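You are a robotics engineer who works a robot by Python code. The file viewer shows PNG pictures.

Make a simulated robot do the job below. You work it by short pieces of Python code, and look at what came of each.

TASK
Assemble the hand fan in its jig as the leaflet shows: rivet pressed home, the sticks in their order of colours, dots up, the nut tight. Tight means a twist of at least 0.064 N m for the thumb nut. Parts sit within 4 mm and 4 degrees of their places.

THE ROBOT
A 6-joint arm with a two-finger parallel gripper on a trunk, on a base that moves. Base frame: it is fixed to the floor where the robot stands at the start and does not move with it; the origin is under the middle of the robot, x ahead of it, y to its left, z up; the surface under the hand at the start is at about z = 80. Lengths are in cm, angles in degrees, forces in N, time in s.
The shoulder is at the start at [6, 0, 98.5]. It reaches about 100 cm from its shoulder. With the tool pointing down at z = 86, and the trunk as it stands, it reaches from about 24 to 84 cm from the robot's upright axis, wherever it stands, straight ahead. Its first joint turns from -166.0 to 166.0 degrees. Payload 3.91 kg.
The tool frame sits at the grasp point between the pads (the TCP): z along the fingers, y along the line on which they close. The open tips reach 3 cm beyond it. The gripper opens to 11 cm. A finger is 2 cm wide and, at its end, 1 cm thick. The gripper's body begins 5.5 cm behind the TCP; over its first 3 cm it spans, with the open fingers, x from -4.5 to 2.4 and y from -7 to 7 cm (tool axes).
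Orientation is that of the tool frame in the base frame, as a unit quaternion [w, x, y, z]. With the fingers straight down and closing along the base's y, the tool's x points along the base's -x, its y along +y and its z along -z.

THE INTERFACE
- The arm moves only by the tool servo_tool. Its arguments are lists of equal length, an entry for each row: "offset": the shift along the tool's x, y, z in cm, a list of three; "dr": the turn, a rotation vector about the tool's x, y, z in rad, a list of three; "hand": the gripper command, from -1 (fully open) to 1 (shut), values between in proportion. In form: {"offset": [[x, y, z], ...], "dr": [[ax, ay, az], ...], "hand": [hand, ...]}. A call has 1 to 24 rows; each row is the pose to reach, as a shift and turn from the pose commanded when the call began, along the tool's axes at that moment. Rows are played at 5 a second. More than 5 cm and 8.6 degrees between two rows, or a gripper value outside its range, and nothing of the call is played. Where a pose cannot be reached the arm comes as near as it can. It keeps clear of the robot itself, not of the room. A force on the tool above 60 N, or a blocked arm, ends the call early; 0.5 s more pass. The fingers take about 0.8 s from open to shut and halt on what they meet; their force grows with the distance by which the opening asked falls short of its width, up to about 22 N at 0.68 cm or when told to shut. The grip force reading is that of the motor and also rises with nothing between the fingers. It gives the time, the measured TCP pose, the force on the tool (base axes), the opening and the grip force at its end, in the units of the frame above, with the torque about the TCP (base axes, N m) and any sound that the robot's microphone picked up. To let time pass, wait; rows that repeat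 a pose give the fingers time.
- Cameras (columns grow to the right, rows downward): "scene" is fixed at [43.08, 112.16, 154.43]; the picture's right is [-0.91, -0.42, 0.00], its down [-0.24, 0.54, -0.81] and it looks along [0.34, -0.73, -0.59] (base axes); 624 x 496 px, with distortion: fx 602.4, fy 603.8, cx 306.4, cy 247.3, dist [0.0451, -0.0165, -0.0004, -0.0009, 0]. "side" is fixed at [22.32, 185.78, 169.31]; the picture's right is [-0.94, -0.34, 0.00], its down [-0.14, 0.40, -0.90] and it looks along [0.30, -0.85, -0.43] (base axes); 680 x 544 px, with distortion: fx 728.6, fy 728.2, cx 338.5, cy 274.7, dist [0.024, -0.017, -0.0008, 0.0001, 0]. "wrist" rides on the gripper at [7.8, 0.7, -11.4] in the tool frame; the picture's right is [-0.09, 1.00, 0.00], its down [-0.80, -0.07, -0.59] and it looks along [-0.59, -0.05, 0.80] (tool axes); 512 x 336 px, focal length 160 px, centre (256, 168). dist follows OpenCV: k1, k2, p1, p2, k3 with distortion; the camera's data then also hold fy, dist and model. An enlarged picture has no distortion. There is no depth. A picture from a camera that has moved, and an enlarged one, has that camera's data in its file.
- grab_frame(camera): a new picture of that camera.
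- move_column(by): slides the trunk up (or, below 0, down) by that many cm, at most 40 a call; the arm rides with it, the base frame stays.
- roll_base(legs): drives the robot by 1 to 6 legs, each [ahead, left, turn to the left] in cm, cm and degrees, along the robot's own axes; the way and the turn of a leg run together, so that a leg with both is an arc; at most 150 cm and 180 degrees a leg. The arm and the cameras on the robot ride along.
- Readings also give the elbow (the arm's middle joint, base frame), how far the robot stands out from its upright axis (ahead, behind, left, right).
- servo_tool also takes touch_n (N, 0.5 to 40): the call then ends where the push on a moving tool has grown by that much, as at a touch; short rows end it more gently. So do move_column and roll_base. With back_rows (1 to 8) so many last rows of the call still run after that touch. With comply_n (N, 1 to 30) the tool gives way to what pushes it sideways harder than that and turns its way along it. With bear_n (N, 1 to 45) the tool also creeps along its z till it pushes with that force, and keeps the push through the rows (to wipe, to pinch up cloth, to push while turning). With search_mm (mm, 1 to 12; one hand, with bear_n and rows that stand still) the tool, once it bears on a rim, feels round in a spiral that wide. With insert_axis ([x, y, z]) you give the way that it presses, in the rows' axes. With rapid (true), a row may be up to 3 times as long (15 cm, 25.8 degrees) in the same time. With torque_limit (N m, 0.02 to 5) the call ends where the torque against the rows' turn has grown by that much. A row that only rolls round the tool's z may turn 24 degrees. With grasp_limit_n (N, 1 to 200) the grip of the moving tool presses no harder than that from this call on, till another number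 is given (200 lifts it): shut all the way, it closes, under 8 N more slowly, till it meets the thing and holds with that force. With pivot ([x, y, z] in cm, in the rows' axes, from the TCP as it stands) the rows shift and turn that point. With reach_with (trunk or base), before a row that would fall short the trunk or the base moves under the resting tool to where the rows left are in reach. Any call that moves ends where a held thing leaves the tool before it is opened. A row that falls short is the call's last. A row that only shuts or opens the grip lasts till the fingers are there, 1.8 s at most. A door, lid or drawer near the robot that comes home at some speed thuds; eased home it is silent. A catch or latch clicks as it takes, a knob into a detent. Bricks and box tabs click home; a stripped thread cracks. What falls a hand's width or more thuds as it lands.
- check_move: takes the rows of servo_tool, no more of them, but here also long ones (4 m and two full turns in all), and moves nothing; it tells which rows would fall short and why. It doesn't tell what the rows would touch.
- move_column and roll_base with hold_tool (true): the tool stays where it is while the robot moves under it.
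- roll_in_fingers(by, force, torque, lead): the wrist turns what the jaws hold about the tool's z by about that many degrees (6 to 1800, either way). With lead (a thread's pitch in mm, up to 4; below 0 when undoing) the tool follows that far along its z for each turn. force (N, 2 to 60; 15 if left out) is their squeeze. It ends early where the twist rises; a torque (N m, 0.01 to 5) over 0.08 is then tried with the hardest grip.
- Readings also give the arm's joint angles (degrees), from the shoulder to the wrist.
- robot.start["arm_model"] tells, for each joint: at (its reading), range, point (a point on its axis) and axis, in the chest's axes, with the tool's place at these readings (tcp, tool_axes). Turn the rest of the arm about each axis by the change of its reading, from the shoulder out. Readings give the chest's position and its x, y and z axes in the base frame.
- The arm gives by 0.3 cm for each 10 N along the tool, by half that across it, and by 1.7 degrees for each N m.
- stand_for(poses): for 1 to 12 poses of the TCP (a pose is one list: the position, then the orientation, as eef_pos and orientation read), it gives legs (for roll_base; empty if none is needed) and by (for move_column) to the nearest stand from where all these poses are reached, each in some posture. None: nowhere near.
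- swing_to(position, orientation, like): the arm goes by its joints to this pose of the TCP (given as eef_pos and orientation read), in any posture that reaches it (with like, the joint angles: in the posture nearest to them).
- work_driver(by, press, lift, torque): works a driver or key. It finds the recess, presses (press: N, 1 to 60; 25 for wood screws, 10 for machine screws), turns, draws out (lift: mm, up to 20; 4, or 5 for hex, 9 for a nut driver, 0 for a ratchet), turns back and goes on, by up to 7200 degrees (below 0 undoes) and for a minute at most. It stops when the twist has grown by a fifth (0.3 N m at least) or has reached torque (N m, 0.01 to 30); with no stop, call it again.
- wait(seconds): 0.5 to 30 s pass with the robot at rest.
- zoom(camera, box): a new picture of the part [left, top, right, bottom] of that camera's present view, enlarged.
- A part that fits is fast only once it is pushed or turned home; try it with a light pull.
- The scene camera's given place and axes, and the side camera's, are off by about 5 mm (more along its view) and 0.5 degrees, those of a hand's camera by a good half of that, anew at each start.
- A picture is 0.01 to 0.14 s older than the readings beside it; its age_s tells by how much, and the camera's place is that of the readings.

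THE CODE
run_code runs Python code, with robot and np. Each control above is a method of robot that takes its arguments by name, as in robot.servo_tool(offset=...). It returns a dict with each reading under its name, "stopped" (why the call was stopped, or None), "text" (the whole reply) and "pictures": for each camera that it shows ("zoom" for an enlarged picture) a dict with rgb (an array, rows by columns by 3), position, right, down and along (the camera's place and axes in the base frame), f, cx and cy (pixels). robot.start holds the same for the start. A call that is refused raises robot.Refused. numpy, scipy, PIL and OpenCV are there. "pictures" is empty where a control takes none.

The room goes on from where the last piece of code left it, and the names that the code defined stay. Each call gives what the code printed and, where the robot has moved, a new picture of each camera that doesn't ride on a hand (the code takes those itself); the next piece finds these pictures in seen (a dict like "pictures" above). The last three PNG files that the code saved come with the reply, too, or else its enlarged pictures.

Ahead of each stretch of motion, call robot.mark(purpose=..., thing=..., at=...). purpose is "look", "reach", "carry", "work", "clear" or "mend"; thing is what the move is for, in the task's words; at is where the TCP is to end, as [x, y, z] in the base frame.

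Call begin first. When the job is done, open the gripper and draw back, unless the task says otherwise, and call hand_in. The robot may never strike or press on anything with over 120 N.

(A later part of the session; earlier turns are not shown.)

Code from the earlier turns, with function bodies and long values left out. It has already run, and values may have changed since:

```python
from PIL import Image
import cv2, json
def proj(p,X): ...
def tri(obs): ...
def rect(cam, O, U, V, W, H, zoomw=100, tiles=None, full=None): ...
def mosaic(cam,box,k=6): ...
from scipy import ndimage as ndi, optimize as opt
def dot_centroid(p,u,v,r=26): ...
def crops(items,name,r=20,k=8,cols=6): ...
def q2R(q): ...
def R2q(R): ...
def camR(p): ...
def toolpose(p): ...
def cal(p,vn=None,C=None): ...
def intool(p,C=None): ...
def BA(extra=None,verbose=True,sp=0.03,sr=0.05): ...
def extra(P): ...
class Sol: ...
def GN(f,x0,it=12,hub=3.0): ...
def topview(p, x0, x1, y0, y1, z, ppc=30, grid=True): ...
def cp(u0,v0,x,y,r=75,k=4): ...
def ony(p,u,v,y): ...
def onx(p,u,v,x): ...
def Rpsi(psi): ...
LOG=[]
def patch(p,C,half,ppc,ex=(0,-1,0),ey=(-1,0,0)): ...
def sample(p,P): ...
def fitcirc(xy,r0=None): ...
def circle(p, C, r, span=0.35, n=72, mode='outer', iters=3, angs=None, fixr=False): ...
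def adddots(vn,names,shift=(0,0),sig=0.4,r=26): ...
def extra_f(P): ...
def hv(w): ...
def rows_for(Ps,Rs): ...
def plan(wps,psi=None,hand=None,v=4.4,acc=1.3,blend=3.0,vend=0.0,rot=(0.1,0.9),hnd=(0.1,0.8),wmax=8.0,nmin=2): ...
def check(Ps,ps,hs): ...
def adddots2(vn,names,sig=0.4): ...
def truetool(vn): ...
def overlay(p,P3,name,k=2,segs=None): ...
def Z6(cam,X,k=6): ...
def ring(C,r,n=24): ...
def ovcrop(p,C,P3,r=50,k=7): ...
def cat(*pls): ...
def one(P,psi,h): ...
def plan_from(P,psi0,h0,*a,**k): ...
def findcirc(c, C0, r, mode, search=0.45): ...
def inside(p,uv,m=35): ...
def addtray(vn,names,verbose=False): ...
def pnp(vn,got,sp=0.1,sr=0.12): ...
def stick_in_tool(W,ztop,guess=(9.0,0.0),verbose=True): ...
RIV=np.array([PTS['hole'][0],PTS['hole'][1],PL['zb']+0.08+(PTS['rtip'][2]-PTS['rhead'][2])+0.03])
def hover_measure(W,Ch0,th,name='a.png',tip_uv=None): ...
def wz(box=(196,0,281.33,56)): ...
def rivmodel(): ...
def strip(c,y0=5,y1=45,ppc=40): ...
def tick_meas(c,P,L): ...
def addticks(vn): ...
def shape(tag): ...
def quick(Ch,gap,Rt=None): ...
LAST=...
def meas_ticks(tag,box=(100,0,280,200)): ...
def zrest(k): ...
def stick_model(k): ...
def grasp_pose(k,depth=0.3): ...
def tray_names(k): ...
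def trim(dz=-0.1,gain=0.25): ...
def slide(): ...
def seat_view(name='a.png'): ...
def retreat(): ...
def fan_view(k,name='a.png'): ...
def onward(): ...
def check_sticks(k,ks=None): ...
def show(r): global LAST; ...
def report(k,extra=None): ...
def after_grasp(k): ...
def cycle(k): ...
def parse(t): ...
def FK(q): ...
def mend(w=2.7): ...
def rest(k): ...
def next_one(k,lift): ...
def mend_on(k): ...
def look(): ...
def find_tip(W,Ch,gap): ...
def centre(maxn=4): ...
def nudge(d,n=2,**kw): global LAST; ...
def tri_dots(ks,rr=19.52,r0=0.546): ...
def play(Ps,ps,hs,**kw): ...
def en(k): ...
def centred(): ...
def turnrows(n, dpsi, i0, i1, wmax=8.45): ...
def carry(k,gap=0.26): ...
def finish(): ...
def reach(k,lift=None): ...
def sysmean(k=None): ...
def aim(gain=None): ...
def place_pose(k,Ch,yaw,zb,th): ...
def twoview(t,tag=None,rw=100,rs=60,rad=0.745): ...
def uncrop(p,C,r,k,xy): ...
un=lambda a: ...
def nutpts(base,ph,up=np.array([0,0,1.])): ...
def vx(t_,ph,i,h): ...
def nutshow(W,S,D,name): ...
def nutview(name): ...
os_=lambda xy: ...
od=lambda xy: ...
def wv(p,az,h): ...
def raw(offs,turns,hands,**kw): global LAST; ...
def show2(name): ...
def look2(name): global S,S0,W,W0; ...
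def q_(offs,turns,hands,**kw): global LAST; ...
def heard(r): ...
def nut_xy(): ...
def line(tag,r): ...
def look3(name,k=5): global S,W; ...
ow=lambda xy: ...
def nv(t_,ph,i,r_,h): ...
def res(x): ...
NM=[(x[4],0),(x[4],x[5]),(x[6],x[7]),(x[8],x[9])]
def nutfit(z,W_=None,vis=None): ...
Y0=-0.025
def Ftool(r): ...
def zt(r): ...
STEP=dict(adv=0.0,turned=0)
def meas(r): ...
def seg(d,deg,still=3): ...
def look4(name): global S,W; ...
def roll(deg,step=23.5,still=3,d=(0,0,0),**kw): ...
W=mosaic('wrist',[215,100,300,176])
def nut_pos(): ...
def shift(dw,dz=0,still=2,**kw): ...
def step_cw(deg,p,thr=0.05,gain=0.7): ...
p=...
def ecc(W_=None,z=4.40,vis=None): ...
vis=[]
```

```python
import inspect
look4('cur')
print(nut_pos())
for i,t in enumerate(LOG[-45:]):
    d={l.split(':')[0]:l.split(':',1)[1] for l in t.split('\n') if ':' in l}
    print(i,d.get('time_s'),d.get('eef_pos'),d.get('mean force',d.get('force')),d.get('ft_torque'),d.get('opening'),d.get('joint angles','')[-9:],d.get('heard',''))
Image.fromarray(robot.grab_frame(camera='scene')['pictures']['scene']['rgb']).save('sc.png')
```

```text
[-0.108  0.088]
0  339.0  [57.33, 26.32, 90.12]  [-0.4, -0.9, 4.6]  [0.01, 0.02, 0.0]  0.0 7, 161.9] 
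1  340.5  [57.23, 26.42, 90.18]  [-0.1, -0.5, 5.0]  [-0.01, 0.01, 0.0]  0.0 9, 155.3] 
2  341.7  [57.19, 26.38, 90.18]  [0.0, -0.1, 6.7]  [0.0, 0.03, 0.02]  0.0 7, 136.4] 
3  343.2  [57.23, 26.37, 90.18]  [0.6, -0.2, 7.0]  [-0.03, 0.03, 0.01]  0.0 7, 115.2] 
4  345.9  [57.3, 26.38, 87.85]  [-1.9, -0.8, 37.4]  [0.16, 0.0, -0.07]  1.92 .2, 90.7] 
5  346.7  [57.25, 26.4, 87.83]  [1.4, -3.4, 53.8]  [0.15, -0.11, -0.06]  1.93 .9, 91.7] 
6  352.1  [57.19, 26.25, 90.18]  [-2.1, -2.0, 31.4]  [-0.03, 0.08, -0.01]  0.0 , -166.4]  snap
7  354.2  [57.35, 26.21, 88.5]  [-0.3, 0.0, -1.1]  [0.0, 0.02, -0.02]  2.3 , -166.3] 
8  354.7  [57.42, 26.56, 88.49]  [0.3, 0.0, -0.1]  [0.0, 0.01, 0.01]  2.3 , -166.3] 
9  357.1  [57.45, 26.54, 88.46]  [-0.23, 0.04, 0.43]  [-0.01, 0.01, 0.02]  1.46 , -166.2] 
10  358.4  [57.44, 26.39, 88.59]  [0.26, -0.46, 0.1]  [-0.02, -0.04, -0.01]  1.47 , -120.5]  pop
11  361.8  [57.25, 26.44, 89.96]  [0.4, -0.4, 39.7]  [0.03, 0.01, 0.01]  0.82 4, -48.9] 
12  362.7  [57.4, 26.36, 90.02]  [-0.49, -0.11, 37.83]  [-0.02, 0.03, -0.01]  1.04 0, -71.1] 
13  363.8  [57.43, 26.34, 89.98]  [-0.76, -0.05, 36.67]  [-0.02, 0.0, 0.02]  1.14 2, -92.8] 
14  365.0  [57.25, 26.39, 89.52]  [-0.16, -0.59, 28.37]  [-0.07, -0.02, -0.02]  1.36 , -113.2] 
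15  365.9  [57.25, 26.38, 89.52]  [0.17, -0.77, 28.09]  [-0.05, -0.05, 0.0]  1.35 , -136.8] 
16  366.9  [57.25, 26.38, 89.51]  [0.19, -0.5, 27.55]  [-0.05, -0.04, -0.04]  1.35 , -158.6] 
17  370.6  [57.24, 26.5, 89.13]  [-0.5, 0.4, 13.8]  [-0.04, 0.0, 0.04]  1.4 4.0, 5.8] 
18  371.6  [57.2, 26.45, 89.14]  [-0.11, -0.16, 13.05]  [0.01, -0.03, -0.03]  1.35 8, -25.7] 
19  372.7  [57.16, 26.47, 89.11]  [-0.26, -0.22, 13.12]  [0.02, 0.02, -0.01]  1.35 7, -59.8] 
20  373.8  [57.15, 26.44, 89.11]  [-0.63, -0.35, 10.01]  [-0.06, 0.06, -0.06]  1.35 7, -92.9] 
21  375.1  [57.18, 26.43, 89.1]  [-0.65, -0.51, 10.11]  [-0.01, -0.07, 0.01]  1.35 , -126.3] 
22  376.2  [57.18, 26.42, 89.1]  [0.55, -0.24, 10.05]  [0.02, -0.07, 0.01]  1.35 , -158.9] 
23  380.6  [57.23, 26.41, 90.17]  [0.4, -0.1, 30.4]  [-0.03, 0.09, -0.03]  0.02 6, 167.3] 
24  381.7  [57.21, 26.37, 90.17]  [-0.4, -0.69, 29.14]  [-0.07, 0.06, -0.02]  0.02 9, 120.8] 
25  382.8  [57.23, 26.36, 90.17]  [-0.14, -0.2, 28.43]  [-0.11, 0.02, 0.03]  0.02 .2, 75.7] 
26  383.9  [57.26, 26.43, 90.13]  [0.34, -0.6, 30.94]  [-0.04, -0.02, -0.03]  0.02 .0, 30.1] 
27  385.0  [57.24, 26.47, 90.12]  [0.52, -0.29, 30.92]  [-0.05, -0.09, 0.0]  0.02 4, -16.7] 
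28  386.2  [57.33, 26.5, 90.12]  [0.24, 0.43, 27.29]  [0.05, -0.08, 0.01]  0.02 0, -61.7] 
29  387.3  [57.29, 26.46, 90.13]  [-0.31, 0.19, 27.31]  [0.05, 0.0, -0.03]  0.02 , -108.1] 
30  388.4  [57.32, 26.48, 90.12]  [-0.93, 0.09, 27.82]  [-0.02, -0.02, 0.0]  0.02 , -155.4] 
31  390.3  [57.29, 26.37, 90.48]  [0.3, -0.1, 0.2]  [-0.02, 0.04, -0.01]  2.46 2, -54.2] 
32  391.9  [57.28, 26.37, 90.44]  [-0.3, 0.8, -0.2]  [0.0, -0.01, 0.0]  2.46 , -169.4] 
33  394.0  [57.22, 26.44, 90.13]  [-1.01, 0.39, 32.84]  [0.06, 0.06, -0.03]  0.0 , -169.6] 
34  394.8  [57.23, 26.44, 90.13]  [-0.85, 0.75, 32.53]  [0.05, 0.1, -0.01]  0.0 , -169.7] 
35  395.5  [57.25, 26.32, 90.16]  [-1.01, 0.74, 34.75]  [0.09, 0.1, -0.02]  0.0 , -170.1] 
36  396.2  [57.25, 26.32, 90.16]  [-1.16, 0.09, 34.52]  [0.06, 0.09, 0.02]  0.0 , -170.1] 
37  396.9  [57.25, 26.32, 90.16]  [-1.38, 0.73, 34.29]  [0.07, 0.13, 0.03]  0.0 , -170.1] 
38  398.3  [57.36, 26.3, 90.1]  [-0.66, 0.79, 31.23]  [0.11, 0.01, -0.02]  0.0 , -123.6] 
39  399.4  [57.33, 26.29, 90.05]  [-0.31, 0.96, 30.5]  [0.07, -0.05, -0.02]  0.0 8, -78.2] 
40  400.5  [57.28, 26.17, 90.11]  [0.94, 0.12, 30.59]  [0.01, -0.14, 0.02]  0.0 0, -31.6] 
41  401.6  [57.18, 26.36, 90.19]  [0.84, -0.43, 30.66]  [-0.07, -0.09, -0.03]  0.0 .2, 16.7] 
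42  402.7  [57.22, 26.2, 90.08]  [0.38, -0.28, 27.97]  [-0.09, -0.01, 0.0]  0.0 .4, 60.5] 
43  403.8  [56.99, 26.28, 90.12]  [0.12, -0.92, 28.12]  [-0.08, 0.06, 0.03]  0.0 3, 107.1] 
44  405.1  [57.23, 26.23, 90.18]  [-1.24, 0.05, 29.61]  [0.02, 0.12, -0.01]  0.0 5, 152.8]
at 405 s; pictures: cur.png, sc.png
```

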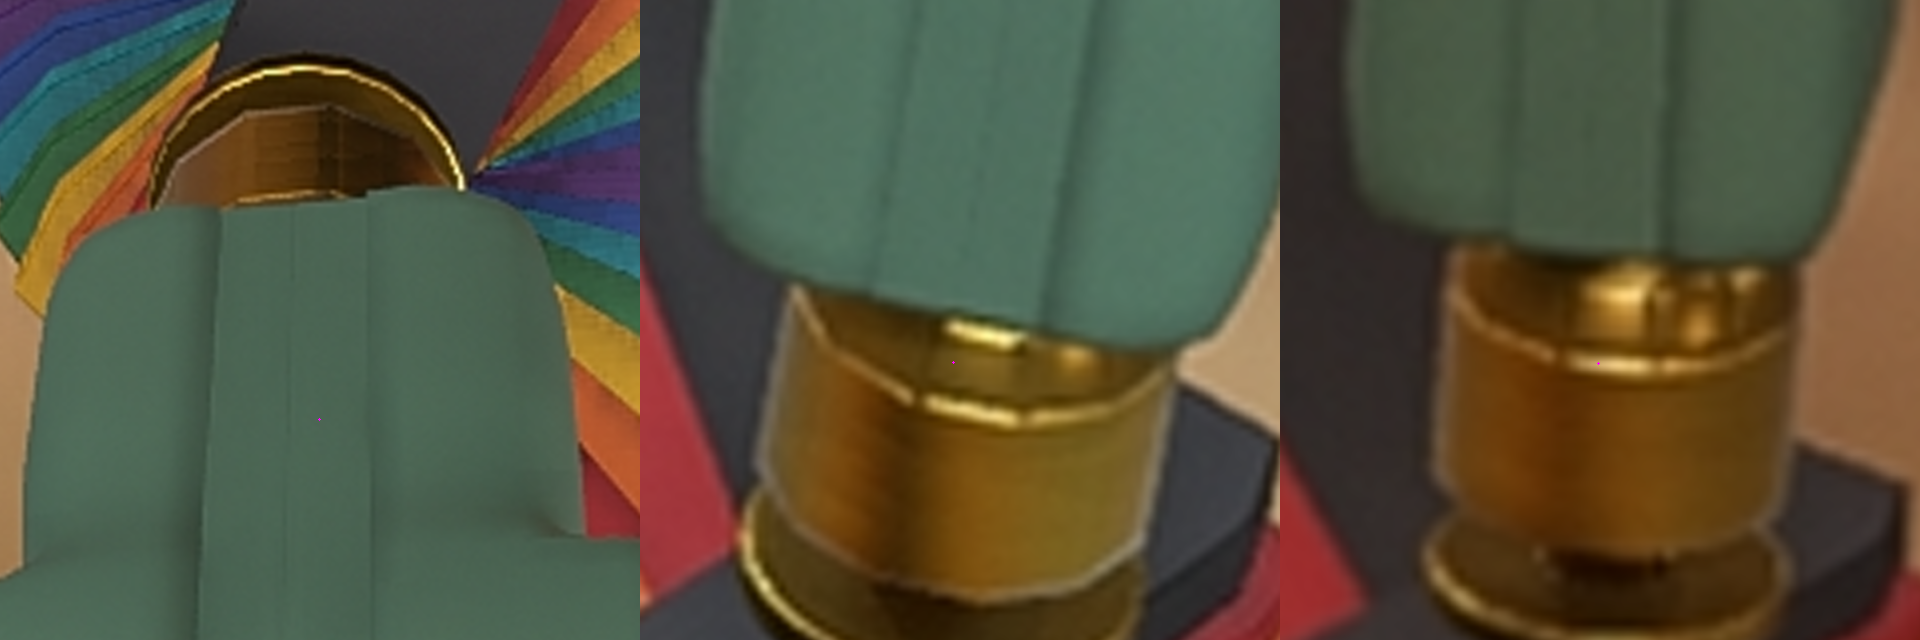

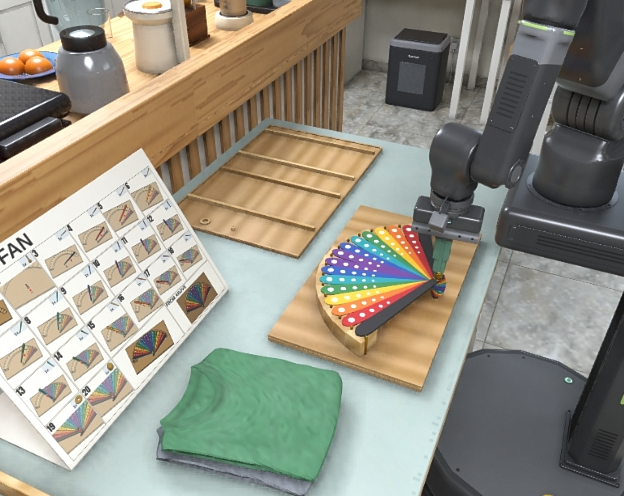

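```python
print(len(LOG))
for i,t in enumerate(LOG):
    d={l.split(':')[0]:l.split(':',1)[1] for l in t.split('\n') if ':' in l}
    try: ts=float(d.get('time_s'))
    except: continue
    if ts>255 and ts<354 or 'heard' in d:
        ja=eval(d['joint angles']); 
        print(i,d.get('time_s'),d.get('eef_pos'),FK(ja)[0].round(2),d.get('mean force',d.get('force')),d.get('ft_torque'),d.get('opening'),d.get('grip_force'),ja[6],d.get('heard',''),[l for l in t.split('\n') if 'stop' in l or 'bear' in l or 'sank' in l])
Z=robot.zoom(camera='scene',box=[170,110,390,270])['pictures']['zoom']; Image.fromarray(Z['rgb']).save('tray.png')
Z=robot.zoom(camera='scene',box=[40,350,140,450])['pictures']['zoom']; Image.fromarray(Z['rgb']).save('leaf.png')
```

```text
183
5  17.5  [57.36, 26.37, 86.33] [ 23.99  26.1  -26.07]  [-3.2, 0.2, -2.8]  [-0.1, 0.03, 0.0]  0.34  21.6 65.5  snap ["stopped in row 7: the force on the tool changed by as much as was asked; the commanded pose now lies on the row's line, as far along as the tool got"]
11  32.1  [60.95, 17.87, 87.97] [ 27.44  17.66 -24.49]  [-0.5, 0.6, -0.3]  [-0.03, 0.0, 0.02]  1.83  21.8 121.5  pop []
14  37.4  [56.03, 25.72, 89.09] [ 22.59  25.59 -23.27]  [-0.3, 0.1, 10.8]  [0.05, -0.17, 0.0]  1.83  22.0 139.3  snap []
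20  48.7  [60.63, 18.03, 84.75] [ 27.3   17.91 -27.7 ]  [0.1, 0.5, 0.3]  [0.02, 0.04, 0.01]  1.83  21.7 121.4  pop ["stopped in row 10: the force on the tool changed by as much as was asked; the commanded pose now lies on the row's line, as far along as the tool got"]
22  52.6  [55.86, 25.69, 89.16] [ 22.62  25.56 -23.26]  [0.1, -2.2, 11.2]  [0.05, -0.14, -0.03]  1.83  21.8 138.7  snap []
26  58.7  [60.56, 18.1, 88.26] [ 27.24  17.82 -23.68]  [0.0, 0.3, -1.0]  [0.0, 0.04, 0.05]  1.83  21.9 122.4  pop ["stopped in row 7: the force on the tool changed by as much as was asked; the commanded pose now lies on the row's line, as far along as the tool got"]
29  64.0  [56.86, 26.26, 89.07] [ 23.5   25.93 -22.85]  [1.3, -2.0, 11.4]  [-0.05, -0.09, 0.01]  0.0  15.6 135.6  snap []
48  99.9  [64.09, 20.42, 85.55] [ 30.71  20.24 -23.11]  [0.2, 0.0, -0.7]  [-0.02, 0.02, -0.03]  1.84  22.2 91.2  pop []
51  105.2  [58.57, 27.85, 89.13] [ 25.07  27.6  -22.76]  [-0.3, -1.4, 10.7]  [-0.15, 0.15, -0.03]  2.74  0.3 107.6  snap []
61  127.3  [65.5, 22.81, 86.1] [ 32.02  22.66 -25.92]  [-0.6, 0.2, 1.0]  [0.01, -0.02, -0.03]  2.71  0.1 76.0  pop []
62  130.0  [57.82, 28.1, 89.11] [ 24.57  27.87 -22.76]  [-1.3, 0.1, 11.9]  [-0.19, 0.05, 0.0]  2.72  0.1 91.4  snap []
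79  169.1  [66.31, 26.95, 86.54] [ 32.93  26.81 -25.35]  [-0.4, -0.8, 1.5]  [-0.04, -0.02, -0.03]  2.73  0.1 51.2  pop []
80  171.8  [57.01, 28.15, 89.15] [ 23.68  27.99 -22.76]  [-2.0, -0.1, 11.4]  [-0.24, 0.05, -0.07]  2.72  0.0 65.8  snap []
85  190.0  [66.08, 28.51, 86.85] [ 32.7   28.27 -25.21]  [0.0, 0.4, -0.6]  [-0.01, -0.01, -0.03]  2.73  0.1 43.3  pop []
86  193.1  [56.72, 28.21, 89.16] [ 23.5   28.03 -22.77]  [1.8, -1.9, 11.3]  [-0.3, -0.11, 0.0]  2.78  1.1 57.1  snap []
106  260.4  [92.11, -13.23, 84.27] [ 58.59 -13.28 -27.56]  [0.7, 0.6, 0.2]  [0.01, 0.01, 0.02]  1.85  21.9 82.5  []
107  266.3  [61.93, 34.13, 89.01] [ 28.63  33.84 -22.78]  [0.2, 0.3, -0.2]  [0.02, -0.02, 0.0]  1.85  22.5 6.8  []
108  268.3  [62.04, 34.15, 90.66] [ 28.58  33.84 -21.25]  [-1.5, 0.2, -0.4]  [0.0, 0.02, 0.03]  2.93  0.1 6.9  []
109  274.1  [104.26, -13.21, 84.15] [ 70.58 -13.32 -27.56]  [0.5, -0.2, 0.5]  [-0.01, 0.01, -0.01]  1.83  21.6 83.9  []
110  280.0  [60.84, 34.83, 88.91] [ 27.47  34.51 -22.87]  [0.0, -0.2, -0.1]  [-0.02, 0.02, 0.05]  1.83  21.6 -0.4  []
111  280.6  [60.71, 34.71, 88.95] [ 27.3   34.48 -22.91]  [0.6, -0.2, 0.0]  [-0.01, -0.03, -0.01]  1.83  21.9 -0.2  []
112  282.1  [60.67, 34.75, 90.62] [ 27.34  34.54 -21.16]  [0.3, 0.8, -0.1]  [-0.02, 0.01, -0.01]  2.93  0.1 -0.2  []
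113  286.1  [101.82, 23.29, 85.12] [ 68.41  23.   -26.68]  [0.1, 0.8, 0.1]  [0.0, -0.01, 0.03]  2.7  0.0 -77.1  []
114  287.7  [102.05, 23.27, 83.97] [ 68.54  23.03 -27.76]  [0.5, 0.5, -0.7]  [-0.01, 0.0, 0.01]  1.35  22.4 -77.0  []
115  292.0  [57.18, 26.3, 88.92] [ 23.86  26.09 -22.81]  [0.7, -0.1, -0.6]  [-0.01, -0.01, 0.01]  1.35  22.0 -35.3  []
116  292.7  [57.37, 26.33, 88.44] [ 23.95  26.06 -23.4 ]  [-0.2, 0.8, -0.6]  [-0.01, -0.01, 0.0]  1.35  21.8 -35.6  pop []
117  294.2  [57.3, 26.25, 89.81] [ 23.88  25.94 -22.12]  [0.3, 0.0, 0.1]  [-0.03, -0.01, 0.01]  2.37  0.0 -34.5  []
118  295.7  [58.91, 26.78, 89.14] [ 25.54  26.53 -22.76]  [1.8, 0.8, 11.6]  [-0.07, 0.16, -0.01]  2.33  0.0 -37.4  snap []
119  299.4  [95.16, 23.28, 84.75] [ 61.59  23.09 -26.97]  [-0.6, -0.6, 0.5]  [-0.02, 0.0, -0.04]  2.85  0.0 -77.3  []
120  301.0  [94.9, 23.2, 83.68] [ 61.45  22.96 -28.12]  [-0.9, 0.0, -0.5]  [-0.04, 0.01, -0.04]  1.38  22.0 -77.1  []
121  305.1  [57.25, 26.4, 89.37] [ 23.9   26.05 -22.49]  [0.6, -0.1, -0.3]  [0.0, -0.02, 0.02]  1.38  22.2 -37.8  []
122  307.1  [57.23, 26.2, 88.93] [ 23.95  26.12 -23.07]  [0.0, -0.8, 1.2]  [0.02, -0.01, 0.03]  1.38  22.1 -37.5  pop ["stopped in row 7: the force on the tool changed by as much as was asked; the commanded pose now lies on the row's line, as far along as the tool got"]
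123  308.0  [57.23, 26.19, 88.88] [ 23.93  26.12 -23.18]  [-0.11, 0.55, 9.52]  [-0.02, 0.01, 0.01]  1.38  22.3 -37.8  []
124  309.0  [57.29, 26.27, 88.63] [ 23.94  26.12 -23.34]  [0.21, 0.02, 13.35]  [0.0, -0.02, -0.01]  1.37  22.1 -37.6  []
125  311.9  [57.3, 26.27, 88.62] [ 23.94  26.08 -23.35]  [-0.4, 0.3, 5.5]  [0.03, 0.06, 0.02]  1.37  22.1 142.3  []
126  312.5  [57.49, 26.27, 88.73] [ 23.93  26.05 -23.03]  [-1.5, 0.2, -1.1]  [0.02, 0.06, 0.01]  1.37  22.2 142.1  []
127  313.6  [57.16, 26.38, 88.53] [ 23.86  26.14 -23.38]  [0.3, -0.5, 10.8]  [-0.09, -0.02, 0.01]  1.37  21.7 143.0  []
128  316.1  [57.24, 26.34, 88.08] [ 23.92  26.19 -23.87]  [-1.9, -1.5, 11.3]  [0.12, 0.03, 0.0]  1.95  0.0 90.7  []
129  316.9  [57.22, 26.34, 88.04] [ 23.99  26.23 -23.98]  [-1.6, -0.4, 27.0]  [0.15, -0.03, -0.02]  1.95  0.0 90.6  []
130  319.9  [57.23, 26.26, 90.08] [ 23.87  26.05 -21.89]  [-0.4, -1.1, 27.1]  [-0.04, 0.04, 0.01]  0.0  17.3 90.6  []
131  322.9  [57.38, 26.3, 90.13] [ 24.01  26.2  -21.78]  [-0.1, -0.5, 29.0]  [0.02, 0.01, -0.05]  0.0  17.4 -135.6  snap []
132  326.5  [57.22, 26.34, 90.11] [ 23.94  26.27 -21.84]  [0.1, -0.2, 26.1]  [0.05, 0.11, -0.03]  0.0  16.8 164.1  pop []
133  330.0  [57.32, 26.35, 90.18] [ 23.96  26.16 -21.77]  [2.0, -1.0, 29.7]  [0.05, -0.02, -0.04]  0.0  16.9 -155.8  snap []
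134  330.6  [57.34, 26.36, 90.19] [ 23.96  26.15 -21.71]  [-0.4, -1.1, 9.6]  [0.0, 0.03, -0.02]  0.0  17.3 -155.9  []
135  334.7  [57.29, 26.36, 90.12] [ 23.93  26.15 -21.77]  [-0.2, -0.2, 5.1]  [-0.02, 0.02, 0.02]  0.0  16.6 169.2  pop []
136  336.3  [57.29, 26.3, 90.12] [ 23.89  26.11 -21.77]  [0.5, -0.2, 4.1]  [0.02, -0.01, 0.01]  0.0  17.3 168.6  []
137  337.5  [57.34, 26.33, 90.12] [ 23.95  26.23 -21.73]  [-0.1, -0.4, 4.0]  [-0.01, -0.03, -0.01]  0.0  17.7 166.2  []
138  339.0  [57.33, 26.32, 90.12] [ 23.91  26.21 -21.76]  [-0.4, -0.9, 4.6]  [0.01, 0.02, 0.0]  0.0  17.3 161.9  []
139  340.5  [57.23, 26.42, 90.18] [ 23.93  26.25 -21.76]  [-0.1, -0.5, 5.0]  [-0.01, 0.01, 0.0]  0.0  17.3 155.3  []
140  341.7  [57.19, 26.38, 90.18] [ 23.89  26.25 -21.76]  [0.0, -0.1, 6.7]  [0.0, 0.03, 0.02]  0.0  17.5 136.4  []
141  343.2  [57.23, 26.37, 90.18] [ 23.92  26.22 -21.77]  [0.6, -0.2, 7.0]  [-0.03, 0.03, 0.01]  0.0  17.5 115.2  []
142  345.9  [57.3, 26.38, 87.85] [ 23.99  26.19 -24.03]  [-1.9, -0.8, 37.4]  [0.16, 0.0, -0.07]  1.92  0.1 90.7  []
143  346.7  [57.25, 26.4, 87.83] [ 23.95  26.28 -24.07]  [1.4, -3.4, 53.8]  [0.15, -0.11, -0.06]  1.93  0.1 91.7  []
144  352.1  [57.19, 26.25, 90.18] [ 23.96  26.16 -21.79]  [-2.1, -2.0, 31.4]  [-0.03, 0.08, -0.01]  0.0  17.5 -166.4  snap []
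148  358.4  [57.44, 26.39, 88.59] [ 23.92  26.15 -23.44]  [0.26, -0.46, 0.1]  [-0.02, -0.04, -0.01]  1.47  1.7 -120.5  pop []
at 405 s; pictures: tray.png, leaf.png
```

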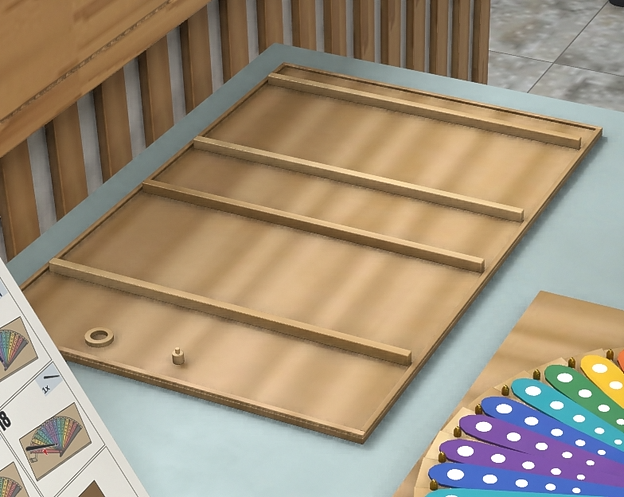

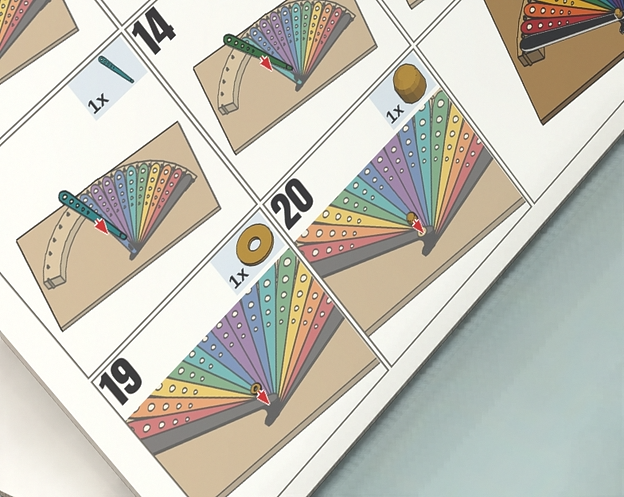

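```python
import os,glob,time
fs=sorted(glob.glob('*.png'),key=os.path.getmtime)
print(os.getcwd(),len(fs))
for f in fs[-70:]:
    print(f,Image.open(f).size,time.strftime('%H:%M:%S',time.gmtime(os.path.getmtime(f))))
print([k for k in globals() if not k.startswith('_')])
```

```text
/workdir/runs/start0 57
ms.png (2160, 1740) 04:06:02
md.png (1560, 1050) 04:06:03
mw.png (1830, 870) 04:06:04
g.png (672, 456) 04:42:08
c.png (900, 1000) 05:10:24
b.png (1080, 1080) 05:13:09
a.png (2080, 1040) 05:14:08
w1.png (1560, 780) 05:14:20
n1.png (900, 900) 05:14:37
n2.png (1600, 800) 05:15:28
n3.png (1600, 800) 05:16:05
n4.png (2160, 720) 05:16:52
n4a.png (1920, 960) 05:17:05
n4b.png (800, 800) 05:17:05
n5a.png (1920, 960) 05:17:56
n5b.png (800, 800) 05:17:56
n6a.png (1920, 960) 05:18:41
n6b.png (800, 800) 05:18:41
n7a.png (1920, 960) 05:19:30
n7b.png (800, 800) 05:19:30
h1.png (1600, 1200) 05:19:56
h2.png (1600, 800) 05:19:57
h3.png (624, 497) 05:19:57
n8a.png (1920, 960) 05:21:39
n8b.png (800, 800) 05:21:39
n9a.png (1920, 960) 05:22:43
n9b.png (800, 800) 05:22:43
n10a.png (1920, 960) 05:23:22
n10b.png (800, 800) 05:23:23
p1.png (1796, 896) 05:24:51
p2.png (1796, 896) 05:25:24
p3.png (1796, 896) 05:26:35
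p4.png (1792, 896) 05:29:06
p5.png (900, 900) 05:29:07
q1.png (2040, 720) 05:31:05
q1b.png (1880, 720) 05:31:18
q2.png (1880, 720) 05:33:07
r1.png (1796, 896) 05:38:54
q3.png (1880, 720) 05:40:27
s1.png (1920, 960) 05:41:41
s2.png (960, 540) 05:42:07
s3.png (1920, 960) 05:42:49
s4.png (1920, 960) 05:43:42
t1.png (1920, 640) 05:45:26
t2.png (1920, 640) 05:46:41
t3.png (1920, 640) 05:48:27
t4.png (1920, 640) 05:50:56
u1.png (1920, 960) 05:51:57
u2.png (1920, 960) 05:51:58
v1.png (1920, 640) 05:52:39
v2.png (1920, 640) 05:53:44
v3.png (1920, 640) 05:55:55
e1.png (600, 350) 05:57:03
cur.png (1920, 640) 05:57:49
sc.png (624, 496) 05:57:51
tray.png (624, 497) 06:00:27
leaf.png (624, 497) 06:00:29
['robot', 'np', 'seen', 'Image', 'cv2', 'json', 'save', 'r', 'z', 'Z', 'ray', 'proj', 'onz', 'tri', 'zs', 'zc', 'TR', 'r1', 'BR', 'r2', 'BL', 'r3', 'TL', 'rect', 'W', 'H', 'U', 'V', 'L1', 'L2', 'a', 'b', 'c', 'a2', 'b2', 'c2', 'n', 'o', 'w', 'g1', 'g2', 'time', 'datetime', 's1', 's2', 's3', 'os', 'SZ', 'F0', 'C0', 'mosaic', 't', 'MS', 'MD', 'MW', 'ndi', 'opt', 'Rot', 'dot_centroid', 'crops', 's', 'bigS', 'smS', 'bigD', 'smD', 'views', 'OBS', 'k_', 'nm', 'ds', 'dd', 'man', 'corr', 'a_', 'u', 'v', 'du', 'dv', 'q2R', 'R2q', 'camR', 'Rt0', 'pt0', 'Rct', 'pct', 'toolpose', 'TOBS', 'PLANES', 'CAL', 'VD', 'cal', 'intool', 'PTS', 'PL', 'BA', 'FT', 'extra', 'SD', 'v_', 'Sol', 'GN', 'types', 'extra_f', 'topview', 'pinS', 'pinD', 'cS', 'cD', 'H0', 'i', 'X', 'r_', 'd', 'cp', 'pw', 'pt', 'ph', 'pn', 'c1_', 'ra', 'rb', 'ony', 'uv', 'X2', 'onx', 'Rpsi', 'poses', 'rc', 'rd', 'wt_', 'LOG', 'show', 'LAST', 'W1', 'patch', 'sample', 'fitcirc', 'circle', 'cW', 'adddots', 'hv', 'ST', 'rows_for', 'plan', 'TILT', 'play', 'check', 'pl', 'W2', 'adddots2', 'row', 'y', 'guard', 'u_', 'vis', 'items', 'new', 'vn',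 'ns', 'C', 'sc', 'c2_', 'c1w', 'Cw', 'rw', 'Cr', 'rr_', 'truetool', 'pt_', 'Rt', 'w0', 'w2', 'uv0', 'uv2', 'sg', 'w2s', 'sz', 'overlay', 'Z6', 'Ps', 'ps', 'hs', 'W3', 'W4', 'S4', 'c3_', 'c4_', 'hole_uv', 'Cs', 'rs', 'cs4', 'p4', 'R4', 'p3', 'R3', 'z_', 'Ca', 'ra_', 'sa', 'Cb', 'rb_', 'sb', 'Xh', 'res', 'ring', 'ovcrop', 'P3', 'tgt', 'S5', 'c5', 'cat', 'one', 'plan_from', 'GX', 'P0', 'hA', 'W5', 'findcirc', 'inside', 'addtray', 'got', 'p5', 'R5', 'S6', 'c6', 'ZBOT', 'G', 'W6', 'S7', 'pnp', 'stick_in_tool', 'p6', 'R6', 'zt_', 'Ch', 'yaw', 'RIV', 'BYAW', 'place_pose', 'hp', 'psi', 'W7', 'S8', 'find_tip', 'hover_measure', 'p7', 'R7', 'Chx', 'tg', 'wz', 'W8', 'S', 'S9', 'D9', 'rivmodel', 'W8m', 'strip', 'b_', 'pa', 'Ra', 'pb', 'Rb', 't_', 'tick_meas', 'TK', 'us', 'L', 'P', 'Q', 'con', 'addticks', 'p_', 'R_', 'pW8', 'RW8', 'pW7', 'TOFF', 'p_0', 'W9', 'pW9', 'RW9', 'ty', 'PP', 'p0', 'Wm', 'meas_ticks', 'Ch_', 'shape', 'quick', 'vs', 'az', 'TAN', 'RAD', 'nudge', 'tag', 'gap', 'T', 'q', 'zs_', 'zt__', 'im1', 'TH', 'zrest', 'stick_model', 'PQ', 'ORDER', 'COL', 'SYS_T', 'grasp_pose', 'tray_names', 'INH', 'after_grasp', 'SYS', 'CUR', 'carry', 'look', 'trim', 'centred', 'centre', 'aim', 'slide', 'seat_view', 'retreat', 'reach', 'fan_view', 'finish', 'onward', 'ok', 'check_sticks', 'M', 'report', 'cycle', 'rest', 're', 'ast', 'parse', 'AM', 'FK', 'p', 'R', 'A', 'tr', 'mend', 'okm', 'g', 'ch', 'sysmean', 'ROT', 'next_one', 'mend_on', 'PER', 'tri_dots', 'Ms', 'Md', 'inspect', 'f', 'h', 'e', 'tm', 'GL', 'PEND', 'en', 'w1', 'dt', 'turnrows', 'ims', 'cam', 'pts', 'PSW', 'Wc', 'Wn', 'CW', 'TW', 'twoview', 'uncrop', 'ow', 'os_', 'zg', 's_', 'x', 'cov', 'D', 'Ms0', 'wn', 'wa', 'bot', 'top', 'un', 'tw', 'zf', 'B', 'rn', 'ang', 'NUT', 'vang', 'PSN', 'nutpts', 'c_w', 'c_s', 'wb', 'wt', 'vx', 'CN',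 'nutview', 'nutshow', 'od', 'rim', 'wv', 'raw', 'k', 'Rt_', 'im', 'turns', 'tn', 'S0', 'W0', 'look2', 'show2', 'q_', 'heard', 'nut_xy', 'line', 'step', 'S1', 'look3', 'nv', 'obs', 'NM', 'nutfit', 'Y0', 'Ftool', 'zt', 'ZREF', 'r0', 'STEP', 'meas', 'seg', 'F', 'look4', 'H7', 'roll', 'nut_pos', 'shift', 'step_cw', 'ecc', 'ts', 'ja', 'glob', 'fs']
at 405 s; pictures: none, as the robot has not moved
```

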